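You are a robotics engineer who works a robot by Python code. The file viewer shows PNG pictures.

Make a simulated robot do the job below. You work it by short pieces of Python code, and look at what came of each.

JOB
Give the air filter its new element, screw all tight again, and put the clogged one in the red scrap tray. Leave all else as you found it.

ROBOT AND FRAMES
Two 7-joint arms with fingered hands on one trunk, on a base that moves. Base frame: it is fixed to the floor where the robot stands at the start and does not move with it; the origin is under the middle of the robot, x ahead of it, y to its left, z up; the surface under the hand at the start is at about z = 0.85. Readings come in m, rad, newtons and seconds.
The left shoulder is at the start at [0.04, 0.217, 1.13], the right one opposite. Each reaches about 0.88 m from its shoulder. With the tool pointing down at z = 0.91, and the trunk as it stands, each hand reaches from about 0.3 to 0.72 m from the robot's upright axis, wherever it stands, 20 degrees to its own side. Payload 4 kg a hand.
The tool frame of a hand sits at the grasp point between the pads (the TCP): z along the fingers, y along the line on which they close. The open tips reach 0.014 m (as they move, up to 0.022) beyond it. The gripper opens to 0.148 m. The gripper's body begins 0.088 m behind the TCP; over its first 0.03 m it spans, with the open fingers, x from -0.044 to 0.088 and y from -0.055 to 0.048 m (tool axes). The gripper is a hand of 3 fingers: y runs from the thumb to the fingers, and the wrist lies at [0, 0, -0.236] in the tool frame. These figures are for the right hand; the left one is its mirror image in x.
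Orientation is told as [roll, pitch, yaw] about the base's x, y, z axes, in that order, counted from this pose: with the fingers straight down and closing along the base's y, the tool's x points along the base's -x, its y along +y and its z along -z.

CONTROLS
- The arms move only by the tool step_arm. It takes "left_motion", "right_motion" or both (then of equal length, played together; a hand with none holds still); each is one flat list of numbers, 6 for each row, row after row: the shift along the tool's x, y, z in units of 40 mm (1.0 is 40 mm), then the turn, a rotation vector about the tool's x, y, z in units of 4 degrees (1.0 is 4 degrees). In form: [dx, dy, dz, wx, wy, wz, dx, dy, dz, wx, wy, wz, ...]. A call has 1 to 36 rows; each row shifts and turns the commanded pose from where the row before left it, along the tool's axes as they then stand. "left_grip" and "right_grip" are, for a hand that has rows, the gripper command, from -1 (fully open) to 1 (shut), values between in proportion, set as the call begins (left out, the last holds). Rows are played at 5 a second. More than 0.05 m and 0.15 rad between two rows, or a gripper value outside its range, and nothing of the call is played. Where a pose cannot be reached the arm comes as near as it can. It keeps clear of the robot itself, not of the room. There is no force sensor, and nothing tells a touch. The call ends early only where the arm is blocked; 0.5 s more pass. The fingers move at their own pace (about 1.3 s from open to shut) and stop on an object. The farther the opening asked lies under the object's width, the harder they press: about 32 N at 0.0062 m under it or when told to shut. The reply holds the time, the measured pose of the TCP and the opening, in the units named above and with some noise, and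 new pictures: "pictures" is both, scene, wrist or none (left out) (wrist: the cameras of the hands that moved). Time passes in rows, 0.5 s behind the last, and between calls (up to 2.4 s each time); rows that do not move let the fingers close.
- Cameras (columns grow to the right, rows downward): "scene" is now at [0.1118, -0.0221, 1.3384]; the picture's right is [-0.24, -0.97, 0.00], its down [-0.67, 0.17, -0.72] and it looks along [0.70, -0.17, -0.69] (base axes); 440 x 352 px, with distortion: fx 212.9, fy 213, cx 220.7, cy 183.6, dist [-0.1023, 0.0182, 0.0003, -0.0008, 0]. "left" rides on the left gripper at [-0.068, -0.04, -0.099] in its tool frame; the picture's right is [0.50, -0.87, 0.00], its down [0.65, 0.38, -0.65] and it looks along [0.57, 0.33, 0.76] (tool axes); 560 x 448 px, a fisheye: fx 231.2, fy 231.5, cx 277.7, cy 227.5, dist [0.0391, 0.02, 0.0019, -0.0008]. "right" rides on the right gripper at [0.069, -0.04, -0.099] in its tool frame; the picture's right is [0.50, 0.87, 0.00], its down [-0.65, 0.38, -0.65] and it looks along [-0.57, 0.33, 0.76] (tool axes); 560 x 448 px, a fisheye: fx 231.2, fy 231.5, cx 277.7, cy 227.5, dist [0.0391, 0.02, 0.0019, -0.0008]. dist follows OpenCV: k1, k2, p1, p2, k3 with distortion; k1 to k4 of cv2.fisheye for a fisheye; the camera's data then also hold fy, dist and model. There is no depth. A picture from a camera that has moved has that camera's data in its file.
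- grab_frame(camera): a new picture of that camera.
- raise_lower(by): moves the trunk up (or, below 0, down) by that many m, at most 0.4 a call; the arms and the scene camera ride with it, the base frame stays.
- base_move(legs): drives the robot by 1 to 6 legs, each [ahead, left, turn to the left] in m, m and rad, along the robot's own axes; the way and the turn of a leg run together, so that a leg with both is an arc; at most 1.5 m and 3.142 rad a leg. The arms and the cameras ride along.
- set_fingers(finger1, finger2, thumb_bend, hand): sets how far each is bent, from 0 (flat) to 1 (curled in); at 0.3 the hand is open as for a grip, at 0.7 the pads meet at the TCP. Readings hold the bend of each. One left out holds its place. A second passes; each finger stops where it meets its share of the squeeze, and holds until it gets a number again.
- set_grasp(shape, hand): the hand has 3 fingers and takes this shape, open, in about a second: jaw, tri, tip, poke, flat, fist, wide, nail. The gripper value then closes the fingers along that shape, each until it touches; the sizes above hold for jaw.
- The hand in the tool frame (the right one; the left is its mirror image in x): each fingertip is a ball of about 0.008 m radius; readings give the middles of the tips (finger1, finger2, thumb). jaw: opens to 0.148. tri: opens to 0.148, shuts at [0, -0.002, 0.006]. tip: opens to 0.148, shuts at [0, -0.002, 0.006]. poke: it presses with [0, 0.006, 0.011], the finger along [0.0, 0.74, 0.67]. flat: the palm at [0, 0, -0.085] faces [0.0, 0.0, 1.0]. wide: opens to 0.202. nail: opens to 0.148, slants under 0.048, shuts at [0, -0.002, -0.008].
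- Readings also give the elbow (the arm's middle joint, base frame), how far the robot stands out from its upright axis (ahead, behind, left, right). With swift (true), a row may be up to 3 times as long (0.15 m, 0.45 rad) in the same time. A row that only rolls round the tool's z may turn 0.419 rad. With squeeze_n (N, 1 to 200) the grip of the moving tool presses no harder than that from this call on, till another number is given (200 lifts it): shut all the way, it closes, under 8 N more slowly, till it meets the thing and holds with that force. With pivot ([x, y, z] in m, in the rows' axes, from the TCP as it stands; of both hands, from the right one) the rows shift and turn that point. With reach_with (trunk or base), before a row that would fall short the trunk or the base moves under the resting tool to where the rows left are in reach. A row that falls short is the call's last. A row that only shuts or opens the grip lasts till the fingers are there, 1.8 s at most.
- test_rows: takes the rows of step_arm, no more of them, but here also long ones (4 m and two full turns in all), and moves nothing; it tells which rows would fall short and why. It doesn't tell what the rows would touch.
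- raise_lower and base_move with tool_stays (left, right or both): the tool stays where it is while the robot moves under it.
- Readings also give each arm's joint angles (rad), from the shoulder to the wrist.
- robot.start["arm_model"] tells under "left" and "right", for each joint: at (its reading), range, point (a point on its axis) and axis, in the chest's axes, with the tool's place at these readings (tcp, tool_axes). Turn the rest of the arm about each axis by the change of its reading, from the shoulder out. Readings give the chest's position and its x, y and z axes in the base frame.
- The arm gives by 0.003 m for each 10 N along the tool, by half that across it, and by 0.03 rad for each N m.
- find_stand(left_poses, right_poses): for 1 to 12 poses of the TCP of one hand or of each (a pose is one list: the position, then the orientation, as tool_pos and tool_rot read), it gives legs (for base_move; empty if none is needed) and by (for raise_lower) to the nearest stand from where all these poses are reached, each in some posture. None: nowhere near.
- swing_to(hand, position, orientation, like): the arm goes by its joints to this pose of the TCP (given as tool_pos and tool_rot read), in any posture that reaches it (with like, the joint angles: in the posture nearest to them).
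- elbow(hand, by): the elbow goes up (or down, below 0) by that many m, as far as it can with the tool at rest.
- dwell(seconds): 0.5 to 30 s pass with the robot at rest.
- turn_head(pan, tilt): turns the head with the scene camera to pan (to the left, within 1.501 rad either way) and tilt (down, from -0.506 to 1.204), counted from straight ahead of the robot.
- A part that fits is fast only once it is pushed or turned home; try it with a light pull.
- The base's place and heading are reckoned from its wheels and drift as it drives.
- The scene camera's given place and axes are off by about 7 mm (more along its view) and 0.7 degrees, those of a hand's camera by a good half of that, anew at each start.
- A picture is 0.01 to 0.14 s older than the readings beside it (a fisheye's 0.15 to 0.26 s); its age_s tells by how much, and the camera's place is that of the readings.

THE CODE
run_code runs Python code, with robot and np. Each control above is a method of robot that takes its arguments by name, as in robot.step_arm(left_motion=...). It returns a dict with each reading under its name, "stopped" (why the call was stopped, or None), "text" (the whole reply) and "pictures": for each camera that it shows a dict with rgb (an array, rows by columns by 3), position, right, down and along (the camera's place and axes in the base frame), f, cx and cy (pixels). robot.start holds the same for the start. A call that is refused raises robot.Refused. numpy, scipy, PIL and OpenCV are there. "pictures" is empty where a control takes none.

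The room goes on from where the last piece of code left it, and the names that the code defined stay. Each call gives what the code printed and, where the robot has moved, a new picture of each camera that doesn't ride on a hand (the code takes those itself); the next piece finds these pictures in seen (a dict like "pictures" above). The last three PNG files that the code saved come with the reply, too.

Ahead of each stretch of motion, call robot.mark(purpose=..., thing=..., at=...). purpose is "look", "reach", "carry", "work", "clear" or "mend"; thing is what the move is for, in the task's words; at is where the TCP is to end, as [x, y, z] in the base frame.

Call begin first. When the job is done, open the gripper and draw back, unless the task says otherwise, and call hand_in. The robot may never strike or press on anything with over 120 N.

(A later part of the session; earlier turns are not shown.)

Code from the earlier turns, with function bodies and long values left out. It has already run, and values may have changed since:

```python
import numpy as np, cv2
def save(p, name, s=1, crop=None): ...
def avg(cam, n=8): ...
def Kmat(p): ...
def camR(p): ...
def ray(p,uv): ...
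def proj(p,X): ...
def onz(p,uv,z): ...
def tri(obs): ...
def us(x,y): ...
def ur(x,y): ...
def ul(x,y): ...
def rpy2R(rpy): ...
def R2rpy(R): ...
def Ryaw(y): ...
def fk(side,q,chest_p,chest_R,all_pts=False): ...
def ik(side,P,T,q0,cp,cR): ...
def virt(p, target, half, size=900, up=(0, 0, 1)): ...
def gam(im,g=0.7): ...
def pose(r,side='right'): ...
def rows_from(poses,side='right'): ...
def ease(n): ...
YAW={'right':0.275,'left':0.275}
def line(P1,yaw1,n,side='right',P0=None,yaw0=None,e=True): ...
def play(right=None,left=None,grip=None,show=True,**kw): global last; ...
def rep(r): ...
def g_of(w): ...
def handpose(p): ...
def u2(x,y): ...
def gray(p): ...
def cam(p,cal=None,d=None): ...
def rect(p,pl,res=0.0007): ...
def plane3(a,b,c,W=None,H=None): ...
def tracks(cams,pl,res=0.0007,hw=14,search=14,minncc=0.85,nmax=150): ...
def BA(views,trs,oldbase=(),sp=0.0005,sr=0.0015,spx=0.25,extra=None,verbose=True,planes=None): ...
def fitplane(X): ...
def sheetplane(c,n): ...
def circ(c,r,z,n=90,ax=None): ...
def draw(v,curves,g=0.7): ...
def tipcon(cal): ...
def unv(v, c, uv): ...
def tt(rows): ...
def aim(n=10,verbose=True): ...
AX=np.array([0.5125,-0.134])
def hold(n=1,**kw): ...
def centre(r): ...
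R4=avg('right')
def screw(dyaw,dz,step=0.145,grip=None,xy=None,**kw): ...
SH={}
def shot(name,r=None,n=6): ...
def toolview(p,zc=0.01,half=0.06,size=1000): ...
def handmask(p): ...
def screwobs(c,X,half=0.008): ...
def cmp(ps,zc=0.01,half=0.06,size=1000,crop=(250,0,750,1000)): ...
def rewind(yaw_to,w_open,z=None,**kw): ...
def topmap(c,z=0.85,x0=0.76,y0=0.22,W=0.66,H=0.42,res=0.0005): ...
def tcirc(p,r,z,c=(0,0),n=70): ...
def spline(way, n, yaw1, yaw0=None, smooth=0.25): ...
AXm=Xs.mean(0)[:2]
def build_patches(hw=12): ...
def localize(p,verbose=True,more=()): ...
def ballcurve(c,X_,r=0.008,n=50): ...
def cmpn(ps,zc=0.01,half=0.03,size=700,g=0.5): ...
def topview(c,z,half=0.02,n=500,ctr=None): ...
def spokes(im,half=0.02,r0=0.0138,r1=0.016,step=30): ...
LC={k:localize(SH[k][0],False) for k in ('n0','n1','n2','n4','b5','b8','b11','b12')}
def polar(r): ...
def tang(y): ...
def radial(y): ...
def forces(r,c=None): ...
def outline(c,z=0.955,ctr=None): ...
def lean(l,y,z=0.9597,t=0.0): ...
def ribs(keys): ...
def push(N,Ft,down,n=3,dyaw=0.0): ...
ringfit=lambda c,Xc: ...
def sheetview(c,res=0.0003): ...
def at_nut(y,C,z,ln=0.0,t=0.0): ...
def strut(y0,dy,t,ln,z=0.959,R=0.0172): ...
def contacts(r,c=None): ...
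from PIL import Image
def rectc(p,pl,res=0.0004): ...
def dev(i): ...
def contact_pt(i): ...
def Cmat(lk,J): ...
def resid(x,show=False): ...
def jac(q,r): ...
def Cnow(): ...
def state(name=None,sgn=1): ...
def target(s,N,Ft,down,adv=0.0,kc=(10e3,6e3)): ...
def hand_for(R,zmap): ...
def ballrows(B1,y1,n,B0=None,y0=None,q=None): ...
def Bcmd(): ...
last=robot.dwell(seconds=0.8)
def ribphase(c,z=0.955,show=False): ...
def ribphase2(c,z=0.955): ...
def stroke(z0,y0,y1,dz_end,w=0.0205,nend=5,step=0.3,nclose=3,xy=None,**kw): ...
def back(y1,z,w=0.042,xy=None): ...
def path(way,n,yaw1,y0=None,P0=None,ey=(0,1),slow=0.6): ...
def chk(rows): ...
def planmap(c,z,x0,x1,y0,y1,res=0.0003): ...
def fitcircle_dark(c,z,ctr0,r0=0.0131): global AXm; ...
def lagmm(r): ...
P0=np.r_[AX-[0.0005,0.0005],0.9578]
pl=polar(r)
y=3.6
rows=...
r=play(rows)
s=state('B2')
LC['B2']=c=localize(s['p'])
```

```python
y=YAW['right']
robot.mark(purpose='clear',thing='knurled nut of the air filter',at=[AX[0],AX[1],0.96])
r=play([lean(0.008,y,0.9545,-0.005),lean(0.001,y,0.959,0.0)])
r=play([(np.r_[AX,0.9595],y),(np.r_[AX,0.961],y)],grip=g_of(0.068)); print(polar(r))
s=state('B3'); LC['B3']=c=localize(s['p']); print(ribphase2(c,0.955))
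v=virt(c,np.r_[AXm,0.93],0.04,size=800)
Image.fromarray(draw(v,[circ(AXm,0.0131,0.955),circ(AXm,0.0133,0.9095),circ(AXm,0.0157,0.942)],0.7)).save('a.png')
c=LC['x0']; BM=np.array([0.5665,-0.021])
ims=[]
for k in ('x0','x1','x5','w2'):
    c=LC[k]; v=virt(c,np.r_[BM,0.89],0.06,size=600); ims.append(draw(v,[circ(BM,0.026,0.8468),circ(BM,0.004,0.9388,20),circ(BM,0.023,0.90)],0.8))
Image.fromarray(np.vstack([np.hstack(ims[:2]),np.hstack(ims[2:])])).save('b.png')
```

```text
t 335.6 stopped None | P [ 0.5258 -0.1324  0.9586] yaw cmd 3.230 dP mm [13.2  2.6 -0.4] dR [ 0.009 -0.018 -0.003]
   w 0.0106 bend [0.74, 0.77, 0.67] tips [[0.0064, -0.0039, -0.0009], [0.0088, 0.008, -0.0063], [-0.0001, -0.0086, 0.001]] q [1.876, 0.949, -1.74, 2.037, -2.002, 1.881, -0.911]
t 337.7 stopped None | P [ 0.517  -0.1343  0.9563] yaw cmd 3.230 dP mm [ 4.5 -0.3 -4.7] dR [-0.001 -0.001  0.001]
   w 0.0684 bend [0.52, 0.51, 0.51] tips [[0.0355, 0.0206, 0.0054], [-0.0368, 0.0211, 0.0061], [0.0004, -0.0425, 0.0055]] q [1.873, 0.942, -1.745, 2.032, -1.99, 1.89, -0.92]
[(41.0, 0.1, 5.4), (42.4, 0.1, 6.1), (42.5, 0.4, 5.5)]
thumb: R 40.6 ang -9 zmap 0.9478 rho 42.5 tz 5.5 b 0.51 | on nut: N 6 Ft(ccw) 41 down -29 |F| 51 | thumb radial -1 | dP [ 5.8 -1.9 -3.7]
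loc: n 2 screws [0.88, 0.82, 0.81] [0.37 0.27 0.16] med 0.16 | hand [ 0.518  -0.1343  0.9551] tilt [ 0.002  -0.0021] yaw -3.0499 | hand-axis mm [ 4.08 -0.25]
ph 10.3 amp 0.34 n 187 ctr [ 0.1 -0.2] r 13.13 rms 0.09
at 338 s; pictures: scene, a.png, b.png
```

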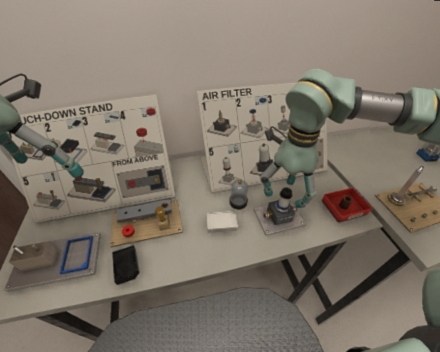

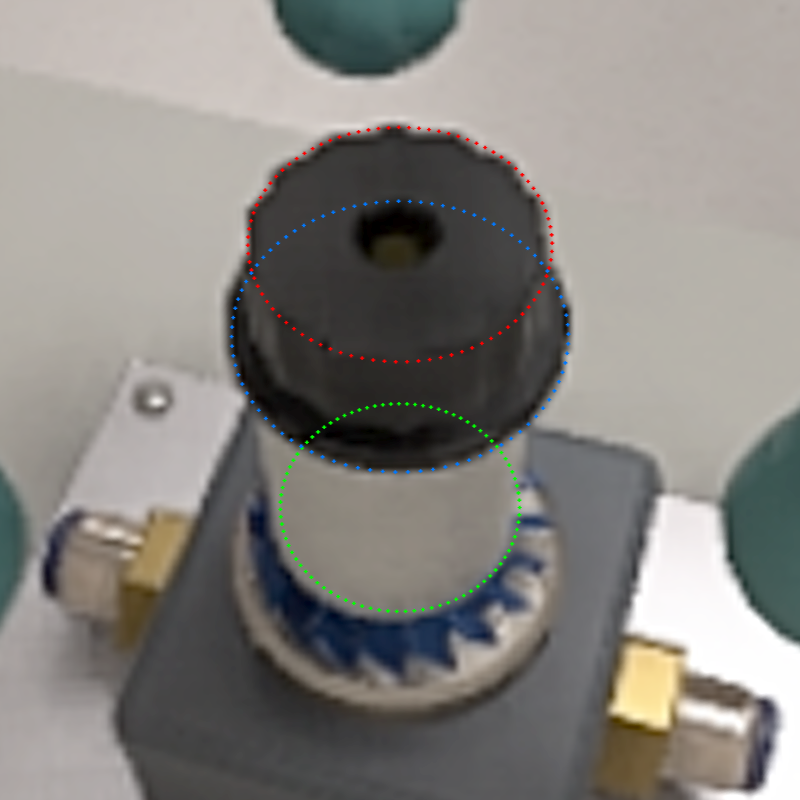

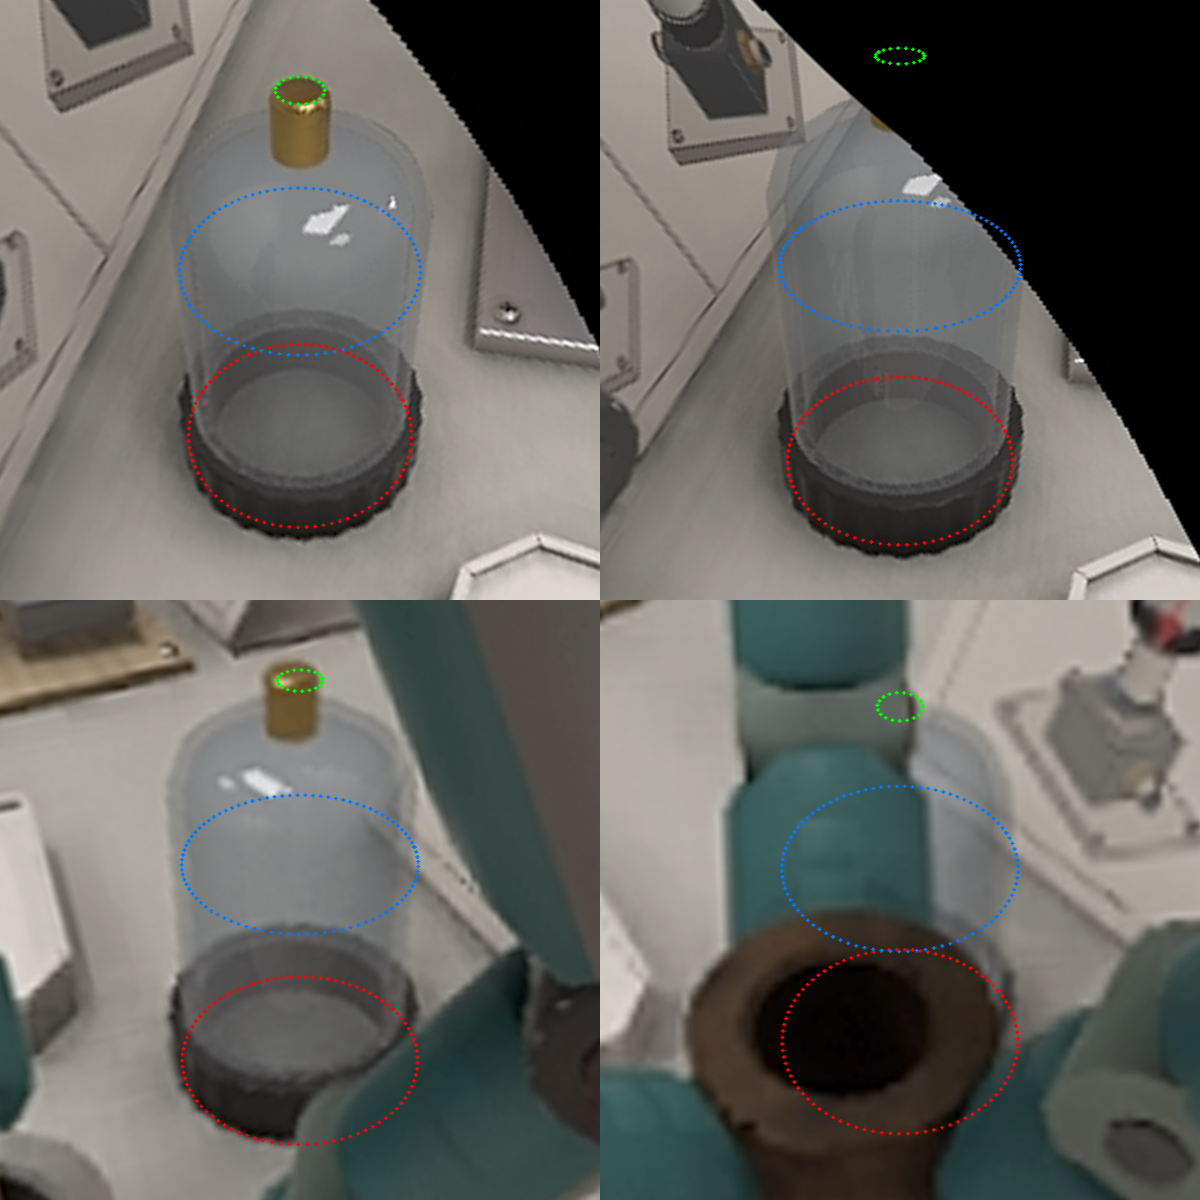

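```python
BM=np.array([0.5653,-0.019]); BP=np.array([0.564,-0.020])
rows=path([np.r_[AX,0.978],np.r_[AX+0.2*(BP-AX),0.995],np.r_[AX+0.7*(BP-AX),0.992],np.r_[BP,0.965],np.r_[BP,0.93],np.r_[BP,0.8935]],15,4.54,ey=(0,0.6))
chk(rows)
robot.mark(purpose='reach',thing='bowl of the air filter',at=[BP[0],BP[1],0.8935])
ps=[(p,Ryaw(y)) for p,y in rows]
t=robot.test_rows(right_motion=[float(x) for x in rows_from(ps).ravel()]); print(t['text'])
print(np.round(np.array([np.r_[p,y] for p,y in rows]),3))
```

```text
steps mm [ 9 10 14 17 17 20 20 20 23 15 18 16 14 11  8] max dyaw 0.146
every row is in reach
right fingertips at the last pose, as now bent (base frame): [[0.592, 0.012, 0.885], [0.58, -0.06, 0.885], [0.524, -0.013, 0.885]]
[[ 0.512 -0.134  0.97   3.376]
 [ 0.513 -0.134  0.979  3.521]
 [ 0.516 -0.125  0.989  3.667]
 [ 0.523 -0.11   0.995  3.812]
 [ 0.53  -0.095  0.995  3.958]
 [ 0.538 -0.077  0.994  4.103]
 [ 0.546 -0.059  0.993  4.249]
 [ 0.554 -0.041  0.988  4.394]
 [ 0.562 -0.024  0.975  4.54 ]
 [ 0.564 -0.02   0.96   4.54 ]
 [ 0.564 -0.02   0.942  4.54 ]
 [ 0.564 -0.02   0.926  4.54 ]
 [ 0.564 -0.02   0.912  4.54 ]
 [ 0.564 -0.02   0.901  4.54 ]
 [ 0.564 -0.02   0.894  4.54 ]]
at 338 s; pictures: scene
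```

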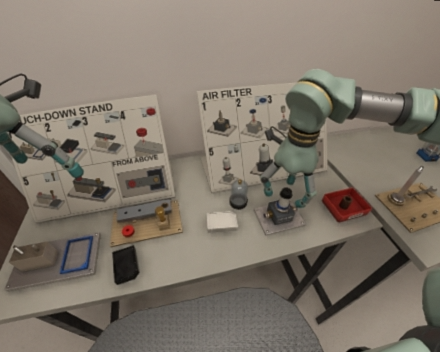

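```python
r=play(rows); print(polar(r))
p=shot('C0'); LC['C0']=c=localize(p); print('hand-bowl mm',(c['P'][:2]-BM)*1000)
v=virt(c,np.r_[BM,0.89],0.06,size=900)
Image.fromarray(draw(v,[circ(BM,0.027,0.8468),circ(BM,0.0048,0.941,20),circ(BM,0.023,0.90)],0.8)).save('a.png')
save(gam(toolview(p,zc=0.0,half=0.07,size=900)['rgb'],0.8),'b.png')
```

```text
t 342.0 stopped None | P [ 0.5662 -0.0206  0.8904] yaw cmd 4.540 dP mm [ 2.2 -0.6 -3.1] dR [-0.001  0.    -0.002]
   w 0.0684 bend [0.52, 0.51, 0.51] tips [[0.0355, 0.0206, 0.0054], [-0.0368, 0.0211, 0.0061], [0.0004, -0.0425, 0.0055]] q [1.756, 0.599, -1.843, 1.728, -1.944, 1.655, -2.093]
[(41.0, 0.1, 5.4), (42.4, 0.1, 6.1), (42.5, 0.4, 5.5)]
C0 cam-derived hand [ 0.5657 -0.0202  0.89  ] [-0.0017 -0.0009 -1.7465]
loc: n 16 screws [0.52, 0.34] [] med 0.07 | hand [ 0.5667 -0.0193  0.8886] tilt [0.0003 0.0025] yaw -1.7446 | hand-axis mm [ 52.76 114.77]
hand-bowl mm [ 1.3888 -0.2945]
at 342 s; pictures: scene, a.png, b.png
```

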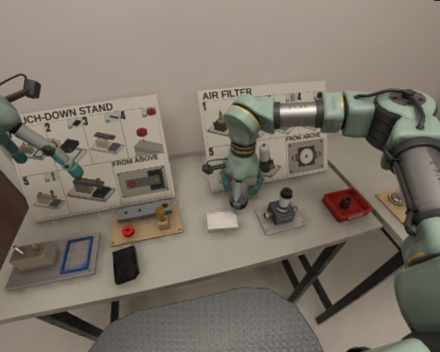

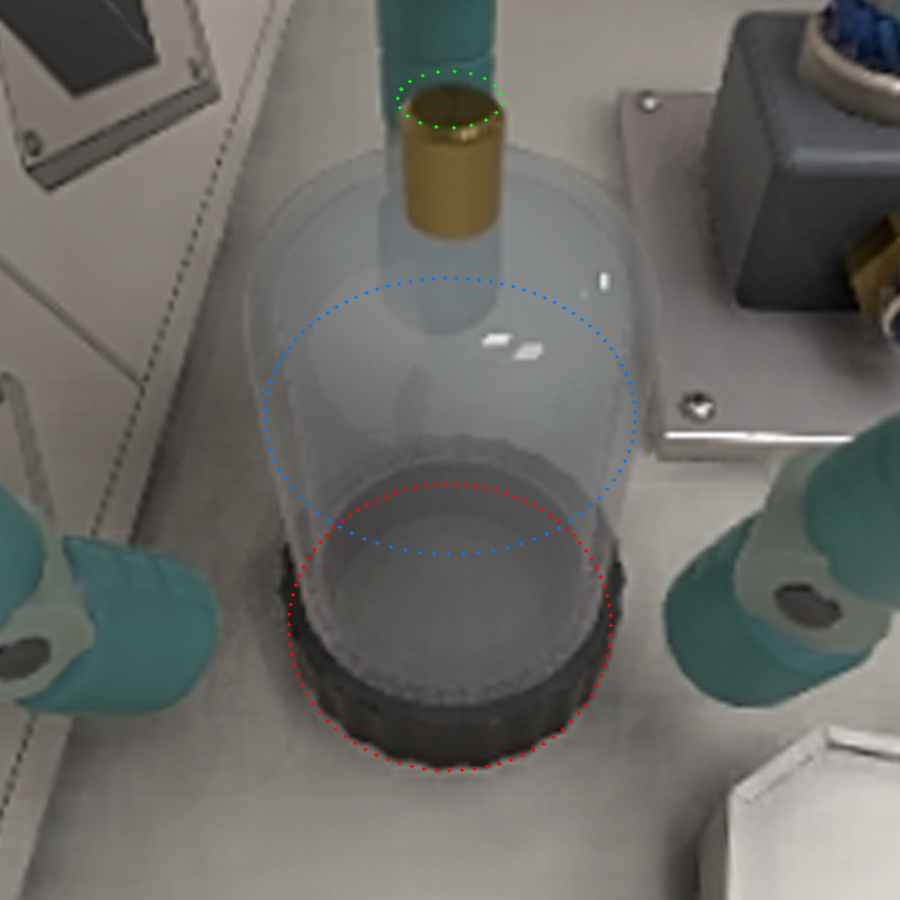

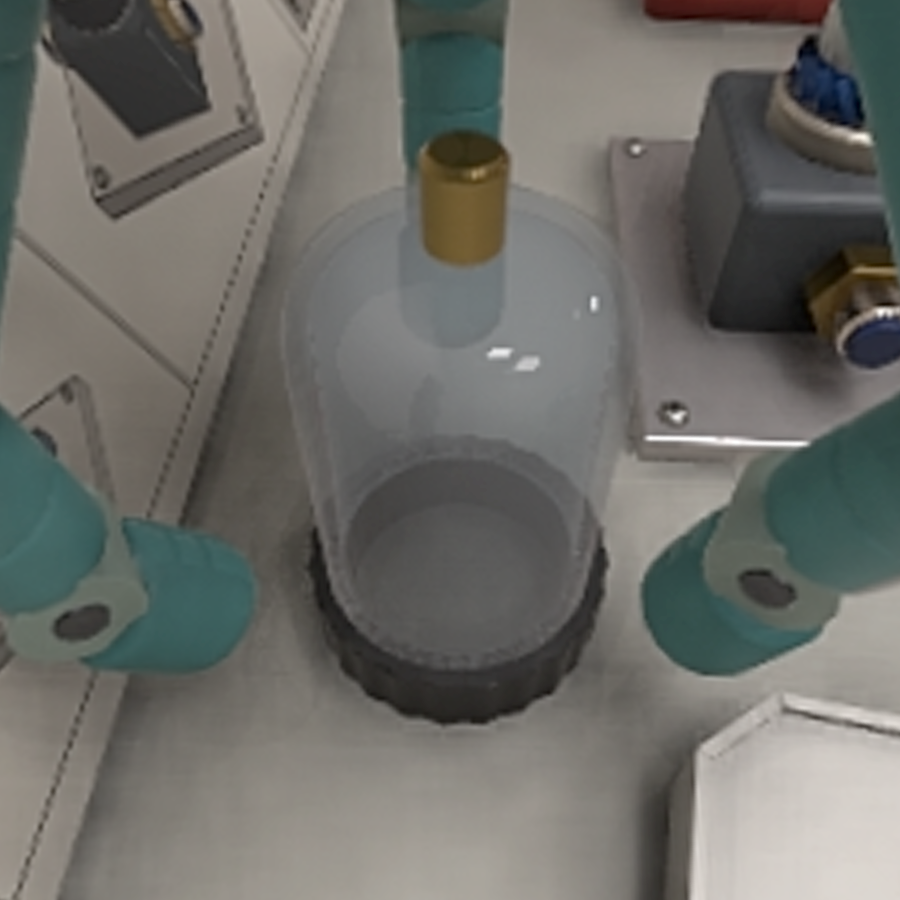

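```python
G=np.r_[BP-[0.002,0],0.8935]
r=play([(G,4.54)]*4,grip=1.0); print(polar(r))
p=shot('C1'); LC['C1']=c=localize(p); print('hand-bowl mm',(c['P'][:2]-BM)*1000)
rows=path([np.r_[G[:2],0.93],np.r_[G[:2]+0.08*(AX-G[:2]),0.99],np.r_[G[:2]+0.45*(AX-G[:2]),1.024],np.r_[G[:2]+0.9*(AX-G[:2]),1.025],np.r_[AX,1.014]],12,5.2,ey=(0.25,1))
chk(rows)
robot.mark(purpose='carry',thing='bowl of the air filter',at=[AX[0],AX[1],0.943])
r=play(rows); print(polar(r))
p=shot('C2'); LC['C2']=c=localize(p)
save(np.hstack([gam(toolview(SH[k][0],zc=0.02,half=0.07,size=750)['rgb'],0.8) for k in ('C1','C2')]),'a.png')
```

```text
t 343.4 stopped None | P [ 0.5623 -0.0202  0.8921] yaw cmd 4.540 dP mm [ 0.3 -0.2 -1.4] dR [-0.001  0.    -0.002]
   w 0.0404 bend [0.59, 0.59, 0.59] tips [[0.0251, 0.0139, 0.0061], [-0.025, 0.0133, 0.0064], [0.0006, -0.0276, 0.0058]] q [1.758, 0.599, -1.841, 1.737, -1.944, 1.656, -2.086]
[(28.7, -0.5, 6.1), (28.3, 1.0, 6.4), (27.6, 0.6, 5.8)]
C1 cam-derived hand [ 0.563  -0.0199  0.8915] [-0.0052 -0.0007 -1.7445]
loc: n 18 screws [0.46, 0.34] [] med 0.11 | hand [ 0.5636 -0.0188  0.8904] tilt [0.0001 0.004 ] yaw -1.7439 | hand-axis mm [ 49.62 115.22]
hand-bowl mm [-1.7499  0.1592]
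steps mm [10 15 19 23 23 22 27 23 22 19 13 11] max dyaw 0.073
t 346.5 stopped None | P [ 0.5135 -0.1347  1.0116] yaw cmd 5.200 dP mm [ 1.  -0.7 -2.4] dR [ 0.001  0.002 -0.001]
   w 0.0418 bend [0.6, 0.59, 0.59] tips [[0.0244, 0.0141, 0.0049], [-0.0242, 0.0141, 0.0043], [0.0, -0.0251, 0.005]] q [2.126, 0.906, -1.908, 1.99, -1.815, 1.866, -2.927]
[(28.2, 0.0, 4.9), (28.0, -0.1, 4.3), (25.1, 0.0, 5.0)]
C2 cam-derived hand [ 0.515  -0.1338  1.0103] [-0.003   0.0023 -1.0838]
loc: n 41 screws [0.75, 0.38, 0.68, 0.86] [0.14 0.13] med 0.09 | hand [ 0.5151 -0.1346  1.011 ] tilt [0.0019 0.0058] yaw -1.0868 | hand-axis mm [ 1.17 -0.52]
at 346 s; pictures: scene, a.png
```

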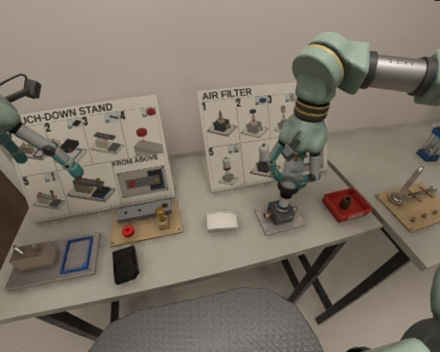

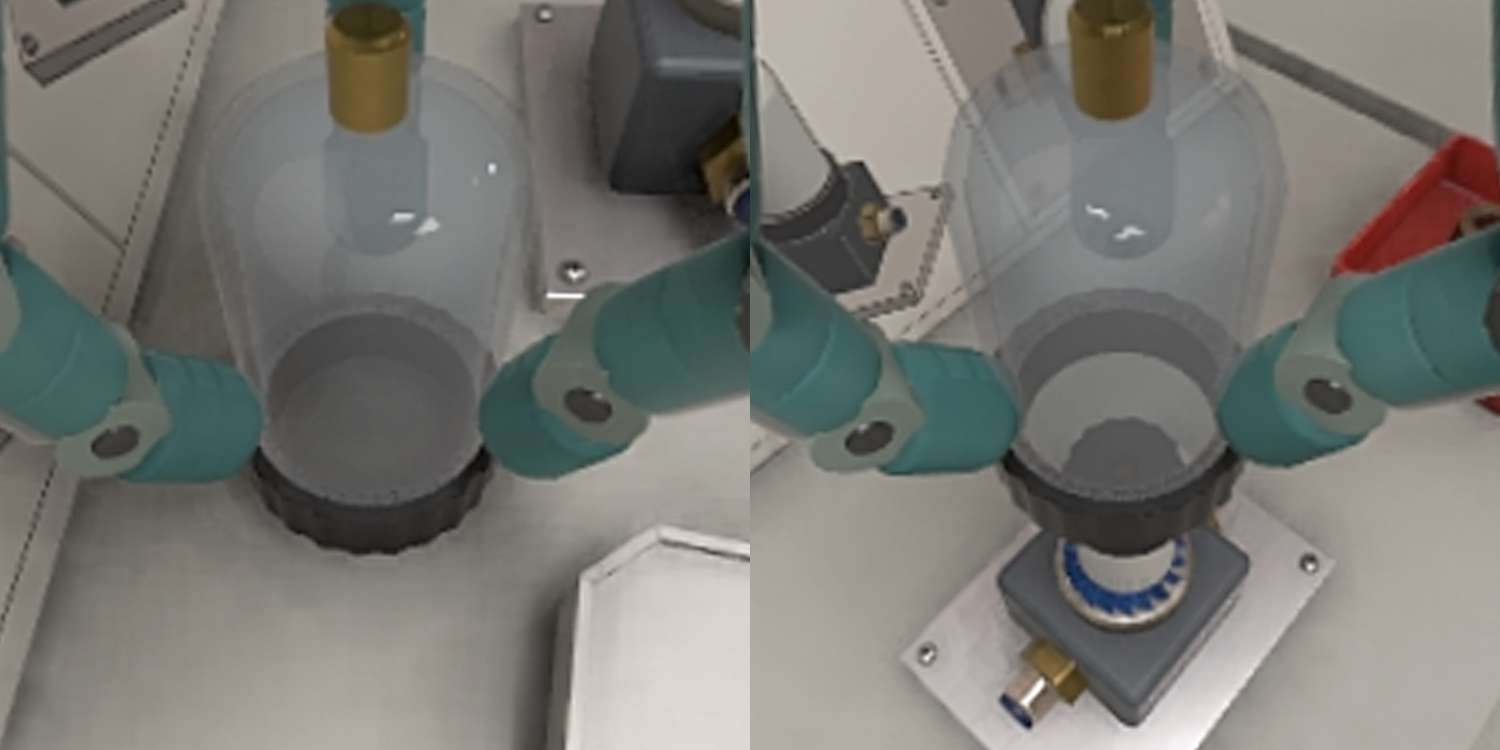

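```python
def circ3(c,ax,r,n=90):
    ax=ax/np.linalg.norm(ax); u=np.cross(ax,[1,0,0]); u/=np.linalg.norm(u); v=np.cross(ax,u); a=np.linspace(0,2*np.pi,n)
    return c+r*(np.cos(a)[:,None]*u+np.sin(a)[:,None]*v)
c=LC['C2']; zr=c['P'][2]-0.0436
v=virt(c,np.r_[AXm,zr+0.04],0.055,size=1100)
cur=[circ(AXm,0.027,zr),circ(AXm,0.0047,zr+0.0815,30),circ(AXm,0.023,zr+0.06),circ(AXm,0.0131,0.955),circ(AXm,0.0205,zr+0.0125)]
a=draw(v,cur,0.8)
c=LC['C0']; v=virt(c,np.r_[BM,0.8868],0.055,size=1100); zr=0.8468
b=draw(v,[circ(BM,0.027,zr),circ(BM,0.0047,zr+0.0815,30),circ(BM,0.023,zr+0.06),circ(BM,0.0205,zr+0.0125)],0.8)
Image.fromarray(np.hstack([a[:,200:900],b[:,200:900]])).save('a.png')
```

```text
at 346 s; pictures: a.png
```

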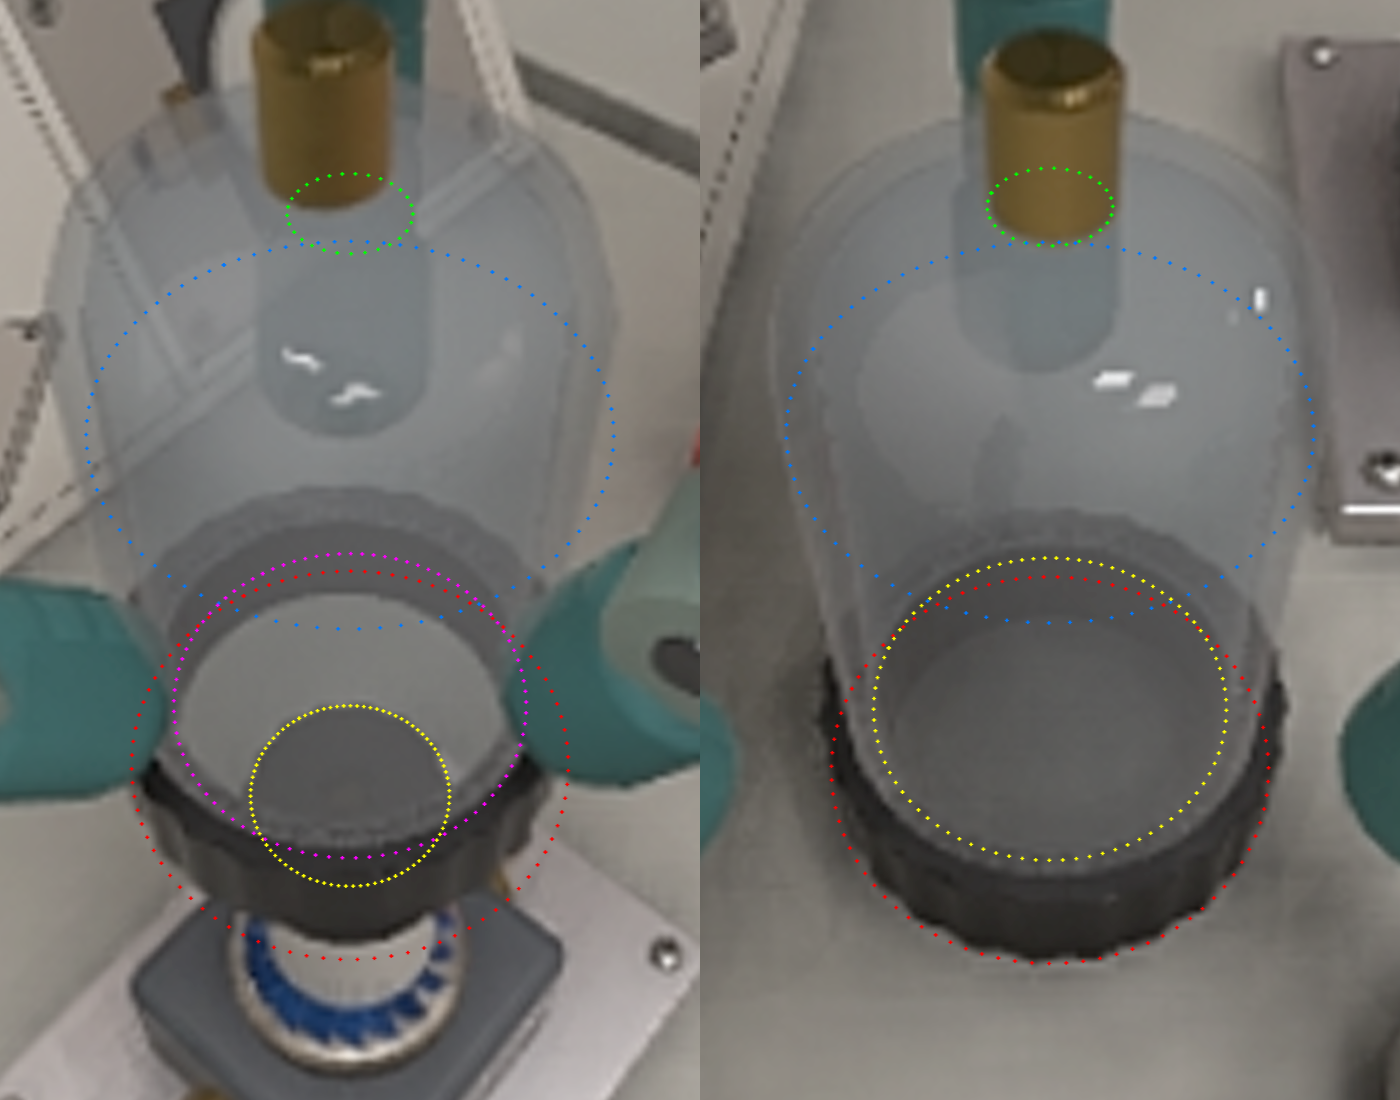

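```python
XY=AX+[-0.0014,0.0]
zs=[1.008,0.997,0.984,0.971,0.961,0.954,0.950,0.9465,0.943]
r=play([(np.r_[XY,z],5.2) for z in zs]+[(np.r_[XY,0.9425],5.15)]); print(polar(r))
s=state('C3'); LC['C3']=c=localize(s['p'])
def bowlview(c,dz=0.0):
    v=virt(c,np.r_[AXm,0.933],0.055,size=1100); zr=0.893+dz
    return draw(v,[circ(AXm,0.027,zr),circ(AXm,0.0047,zr+0.0815,30),circ(AXm,0.023,zr+0.06),circ(AXm,0.0131,0.955)],0.8)[:,200:900]
for k in ('b1','b4'):
    if k not in LC: LC[k]=localize(SH[k][0])
print({k:(SH[k][3],SH[k][2][2]) for k in SH if k[0]=='b'})
Image.fromarray(np.hstack([bowlview(LC['C3'],0.0045),bowlview(LC['b1'],0.0)])).save('a.png')
```

```text
t 349.0 stopped None | P [ 0.512  -0.1337  0.942 ] yaw cmd 5.150 dP mm [ 0.9  0.3 -0.5] dR [ 0.002 -0.001  0.005]
   w 0.042 bend [0.6, 0.6, 0.59] tips [[0.0244, 0.0141, 0.0049], [-0.0242, 0.0141, 0.0043], [0.0, -0.0251, 0.005]] q [1.97, 0.93, -1.925, 2.058, -1.908, 1.726, -2.763]
[(28.2, 0.0, 4.9), (28.0, -0.1, 4.3), (25.1, 0.0, 5.0)]
thumb: R 25.1 ang 3 zmap 0.9343 rho 25.1 tz 5.0 b 0.59 | on nut: N -2 Ft(ccw) -9 down 2 |F| 10 | thumb radial -3 | dP [ 1.7 -1.3  0.7]
loc: n 32 screws [0.81, 0.41, 0.5, 0.92] [0.28 0.23] med 0.06 | hand [ 0.5129 -0.1344  0.9408] tilt [ 0.001  -0.0002] yaw -1.122 | hand-axis mm [-0.98 -0.34]
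loc: n 35 screws [0.83, 0.9] [0.07 0.4 ] med 0.07 | hand [ 0.5152 -0.1352  0.9381] tilt [ 0.0008 -0.0007] yaw 0.6902 | hand-axis mm [ 1.32 -1.09]
loc: n 30 screws [0.76, 0.65, 0.9] [0.06 0.01] med 0.06 | hand [ 0.5135 -0.1341  0.9426] tilt [ 0.001  -0.0004] yaw -0.748 | hand-axis mm [-0.38 -0.06]
{'b1': (np.float64(0.7), np.float64(0.9404999999999999)), 'b2': (np.float64(2.87), np.float64(0.9414999999999999)), 'b3': (np.float64(5.04), np.float64(0.9424999999999999)), 'b3p': (np.float64(5.04), np.float64(0.9454999999999999)), 'b4o': (np.float64(-0.75), np.float64(0.9454999999999999)), 'b4': (np.float64(-0.75), np.float64(0.9454999999999999)), 'b5': (np.float64(2.15), np.float64(0.9484999999999999)), 'b6': (np.float64(5.05), np.float64(0.9491999999999999)), 'b7': (np.float64(-0.75), np.float64(0.9455)), 'b8': (np.float64(2.15), np.float64(0.9495)), 'b9': (np.float64(5.05), np.float64(0.9502)), 'b10': (np.float64(-0.75), np.float64(0.9455)), 'b11': (np.float64(2.15), np.float64(0.9495)), 'b12': (np.float64(2.15), np.float64(0.9585)), 'b13': (np.float64(2.15), np.float64(1.025)), 'b14': (0.35, np.float64(0.892)), 'b15': (0.35, np.float64(0.8905)), 'b16': (0.35, np.float64(0.8905))}
at 349 s; pictures: scene, a.png
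```

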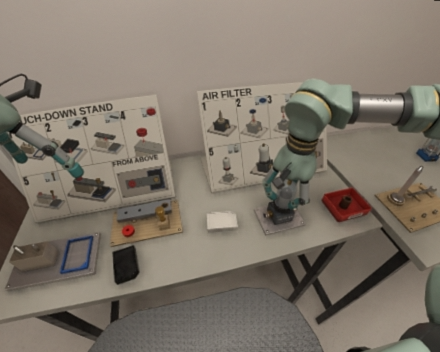

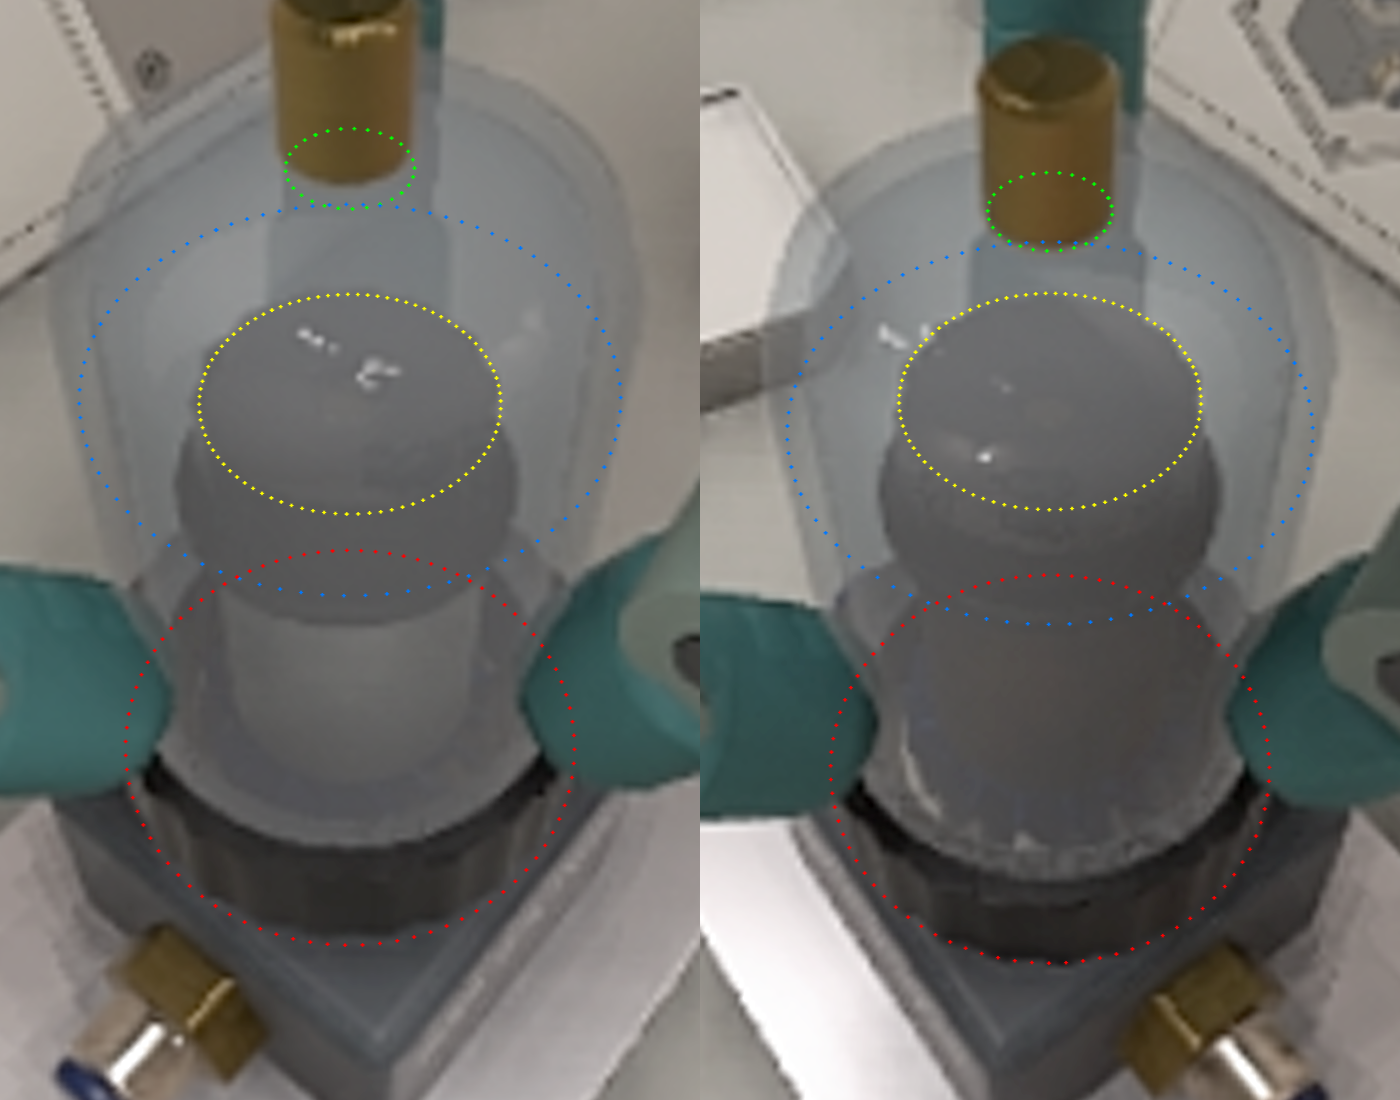

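```python
robot.mark(purpose='work',thing='bowl of the air filter',at=[AX[0],AX[1],0.938])
P1=np.r_[AX-[0.0005,0],0.938]
rows=line(P1,5.15-0.5,4,e=False); rows+=line(P1,-0.75,20,P0=P1,yaw0=5.15-0.5,e=False)
r=play(rows); print(polar(r))
s=state('C4'); LC['C4']=c=localize(s['p'])
Image.fromarray(np.hstack([bowlview(LC['C4'],0.003),bowlview(LC['b4'],0.0014)])).save('a.png')
```

```text
t 354.5 stopped None | P [ 0.5118 -0.1351  0.9385] yaw cmd -0.750 dP mm [-0.2 -1.1  0.5] dR [-0.003 -0.002  0.005]
   w 0.0426 bend [0.6, 0.6, 0.59] tips [[0.0244, 0.0141, 0.0049], [-0.0242, 0.0141, 0.0043], [-0.0006, -0.0259, 0.0055]] q [1.414, 0.923, -1.182, 2.059, -2.407, 2.342, 2.841]
[(28.2, 0.0, 4.9), (28.0, -0.1, 4.3), (25.9, -0.6, 5.5)]
thumb: R 26.2 ang 2 zmap 0.9307 rho 25.9 tz 5.5 b 0.59 | on nut: N 7 Ft(ccw) 1 down 9 |F| 11 | thumb radial 7 | dP [ 0.3 -0.6  2.1]
loc: n 30 screws [0.84, 0.43, 0.74, 0.91] [0.08 0.11 0.05] med 0.07 | hand [ 0.5132 -0.1344  0.938 ] tilt [-0.0013 -0.0023] yaw -0.7364 | hand-axis mm [-0.75 -0.31]
at 354 s; pictures: scene, a.png
```

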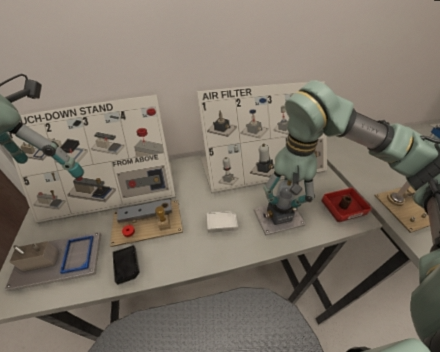

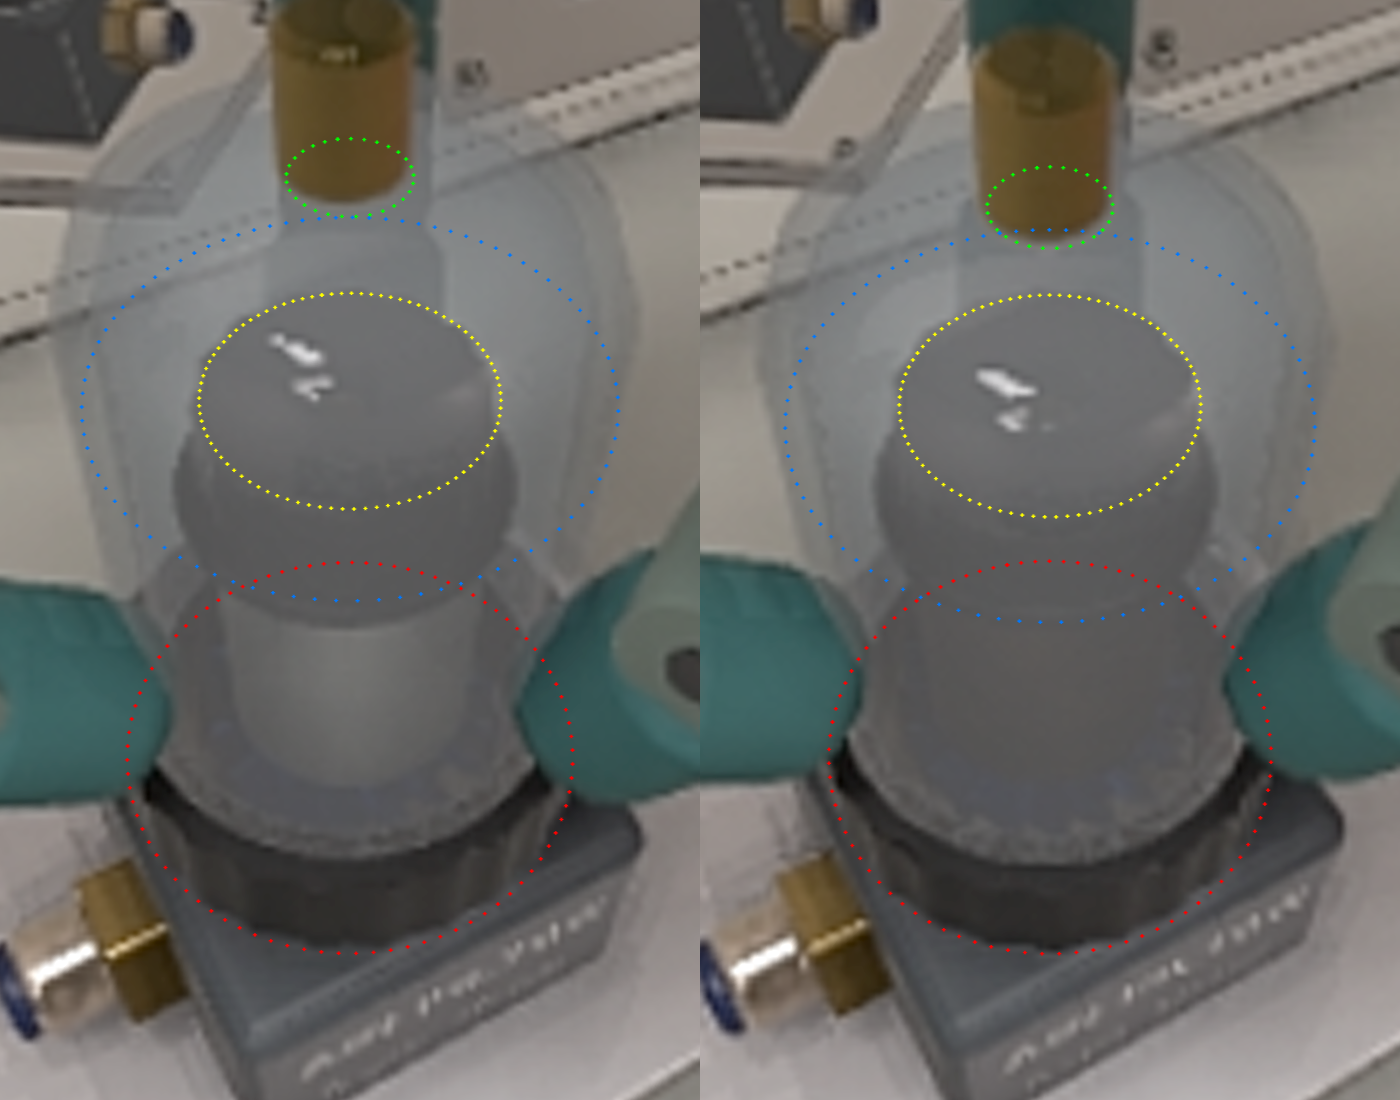

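```python
def bstroke(z0,y0,y1,step=0.27,nclose=4):
    P0=np.r_[AX-[0.0005,0],z0]; n=int(np.ceil(abs(y1-y0)/step))
    return play([(P0,y0)]*nclose+line(P0,y1,n,P0=P0,yaw0=y0,e=False),grip=1.0)
r=back(5.2,0.940,w=0.066,xy=AX-[0.0005,0])
s=state('C5'); LC['C5']=c=localize(s['p'])
r=bstroke(0.9395,5.2,-0.75); print(polar(r))
s=state('C6'); LC['C6']=c=localize(s['p'])
Image.fromarray(np.hstack([bowlview(LC['C5'],0.003),bowlview(LC['C6'],0.0014)])).save('a.png')
```

```text
t 358.5 stopped None | P [ 0.5117 -0.1351  0.9362] yaw cmd 5.200 dP mm [-0.3 -1.1 -3.8] dR [-0.001  0.     0.   ]
   w 0.066 bend [0.52, 0.52, 0.52] tips [[0.0358, 0.0211, 0.0055], [-0.0358, 0.0206, 0.0062], [-0.0002, -0.0412, 0.0063]] q [1.962, 0.927, -1.93, 2.058, -1.913, 1.716, -2.801]
thumb: R 39.2 ang 3 zmap 0.9288 rho 41.2 tz 6.3 b 0.52 | on nut: N -16 Ft(ccw) -7 down -12 |F| 22 | thumb radial -16 | dP [ 2.7 -0.5 -1.1]
loc: n 35 screws [0.8, 0.38, 0.92] [0.33 0.06] med 0.07 | hand [ 0.5143 -0.1343  0.9359] tilt [-0.0011  0.0022] yaw -1.0947 | hand-axis mm [ 0.39 -0.25]
t 365.4 stopped None | P [ 0.5135 -0.1348  0.9337] yaw cmd -0.750 dP mm [ 1.5 -0.8 -5.8] dR [0.004 0.001 0.004]
   w 0.0434 bend [0.6, 0.6, 0.58] tips [[0.025, 0.0128, 0.0045], [-0.0232, 0.0141, 0.0054], [-0.0004, -0.0286, 0.0047]] q [1.379, 0.925, -1.168, 2.061, -2.419, 2.332, 2.845]
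[(28.1, -1.4, 4.5), (27.1, -0.6, 5.4), (28.6, -0.4, 4.7)]
thumb: R 27.2 ang 5 zmap 0.9270 rho 28.6 tz 4.7 b 0.58 | on nut: N -22 Ft(ccw) -19 down -26 |F| 38 | thumb radial -23 | dP [ 2.6 -0.3 -3.9]
loc: n 26 screws [0.54, 0.38, 0.7, 0.92] [0.03] med 0.07 | hand [ 0.5147 -0.1342  0.933 ] tilt [0.0039 0.003 ] yaw -0.7409 | hand-axis mm [ 0.74 -0.15]
at 365 s; pictures: scene, a.png
```

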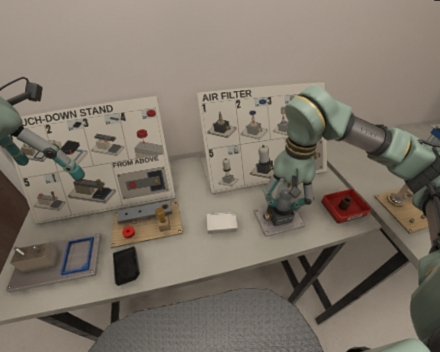

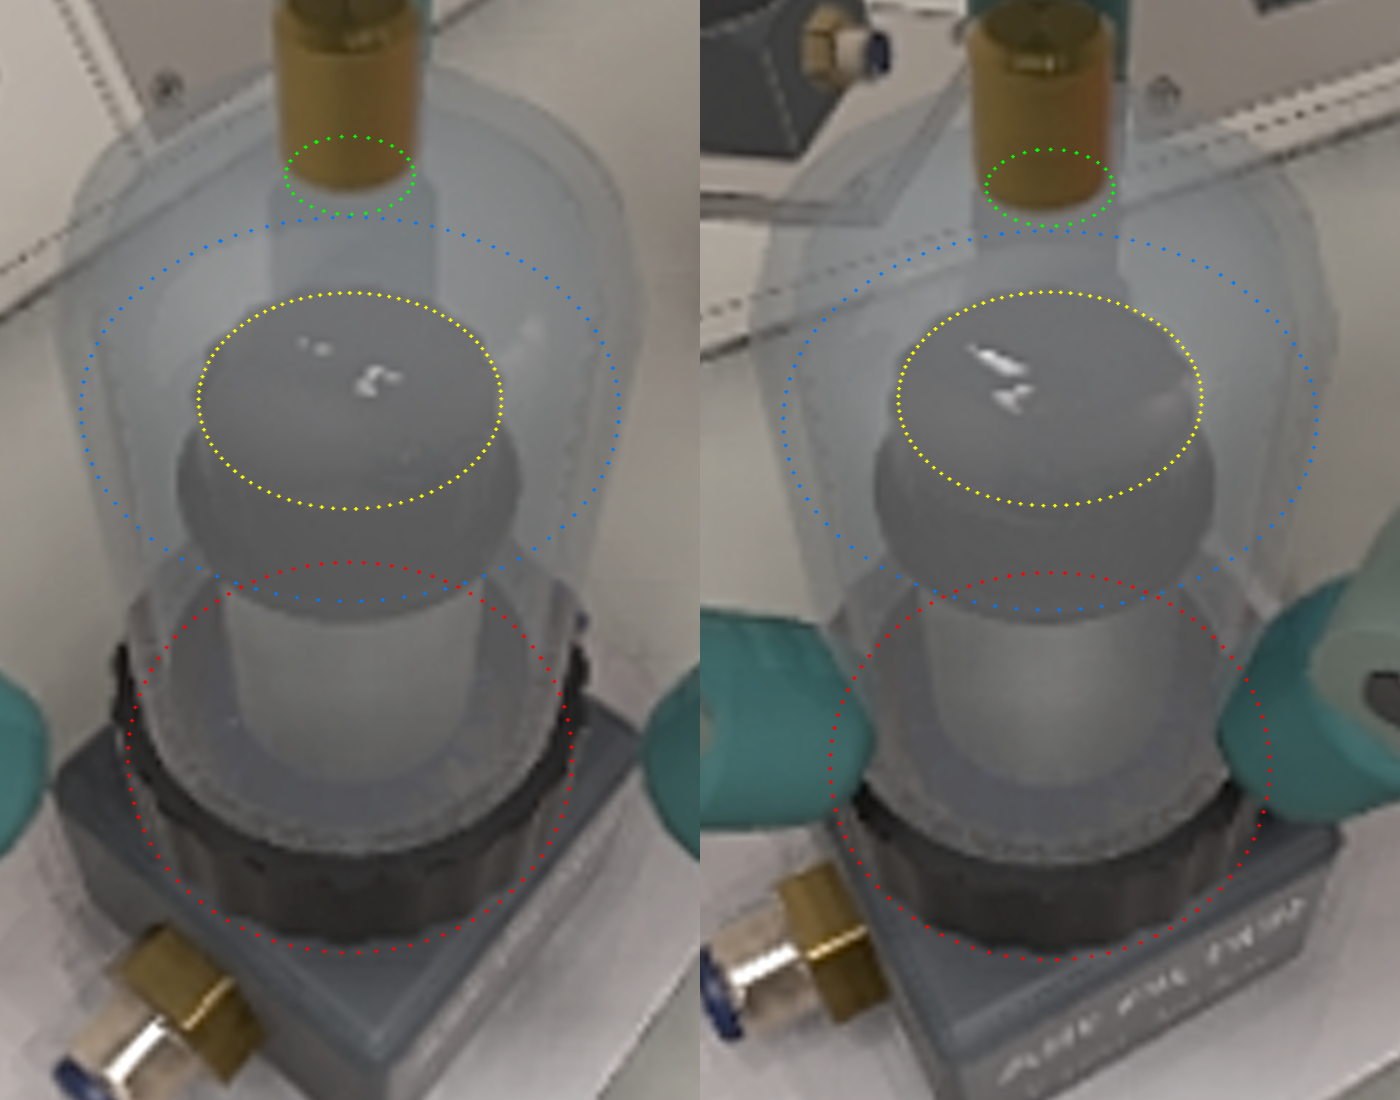

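```python
def bowlh(c):
    o=np.array(c['position'])[:2]-AXm; o/=np.linalg.norm(o); t=np.array([-o[1],o[0]])
    zs=np.arange(0.966,0.986,0.00005); out=[]
    prof=0
    for lat in np.linspace(-0.0015,0.0015,7):
        rr=np.sqrt(0.0047**2-lat**2); G=np.c_[np.tile(AXm+rr*o+lat*t,(len(zs),1)),zs]
        uv=proj(c,G).astype(np.float32); im=cv2.remap(c['rgb'].astype(np.float32),uv[None,:,0],uv[None,:,1],cv2.INTER_LINEAR)[0]
        prof=prof+(im[:,0]-im[:,2])/(im.sum(1)+1)
    lo=prof[:20].mean(); k0=np.argmax(prof>lo+0.5*(prof.max()-lo)); hi=prof[k0+30:k0+60].mean(); k=np.argmax(prof>(lo+hi)/2)
    # nut's far top edge as a reference for the same picture
    zs2=np.arange(0.950,0.961,0.00005); prof=0
    for lat in np.linspace(-0.009,0.009,19):
        rr=np.sqrt(0.0131**2-lat**2); G=np.c_[np.tile(AXm-rr*o+lat*t,(len(zs2),1)),zs2]
        uv=proj(c,G).astype(np.float32); prof=prof+cv2.remap(c['rgb'].astype(np.float32),uv[None,:,0],uv[None,:,1],cv2.INTER_LINEAR)[0].mean(1)
    g=np.gradient(cv2.GaussianBlur(prof[None].astype(np.float32),(0,0),8)[0]); k2=20+np.argmax(g[20:-20])
    return (zs[k]-0.9745)*1000,(zs2[k2]-0.955)*1000
SH['R4']=(R4,None,np.r_[AX,0.94],-0.75)
turn={'R4':0,'b1':0.23,'b2':0.58,'b3':0.92,'b4o':0.92,'b4':0.92,'b5':1.38,'b6':1.84,'b7':1.84,'b8':2.30,'b9':2.77,'b10':2.77}
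for k in list(turn)+['C3','C4','C5','C6']:
    if k not in LC: LC[k]=localize(SH[k][0],verbose=False)
    a,b=bowlh(LC[k]); print(k,turn.get(k),'yaw %.2f  drain %.2f nutref %.2f diff %.2f'%(SH[k][3],a,b,a-b))
```

```text
R4 0 yaw -0.75  drain 0.60 nutref 0.30 diff 0.30
b1 0.23 yaw 0.70  drain 0.45 nutref -0.20 diff 0.65
b2 0.58 yaw 2.87  drain 1.75 nutref 0.45 diff 1.30
b3 0.92 yaw 5.04  drain 2.75 nutref 0.70 diff 2.05
b4o 0.92 yaw -0.75  drain 2.35 nutref 0.25 diff 2.10
b4 0.92 yaw -0.75  drain 2.50 nutref 0.40 diff 2.10
b5 1.38 yaw 2.15  drain 2.70 nutref -0.15 diff 2.85
b6 1.84 yaw 5.05  drain 4.50 nutref 0.55 diff 3.95
b7 1.84 yaw -0.75  drain 4.35 nutref 0.50 diff 3.85
b8 2.3 yaw 2.15  drain 4.65 nutref 0.10 diff 4.55
b9 2.77 yaw 5.05  drain 6.45 nutref 0.60 diff 5.85
b10 2.77 yaw -0.75  drain 6.15 nutref 0.35 diff 5.80
C3 None yaw 5.15  drain 6.80 nutref 0.70 diff 6.10
C4 None yaw -0.75  drain 4.50 nutref 0.40 diff 4.10
C5 None yaw 5.20  drain 5.10 nutref 0.90 diff 4.20
C6 None yaw -0.75  drain 2.85 nutref 0.50 diff 2.35
at 365 s; pictures: none, as the robot has not moved
```

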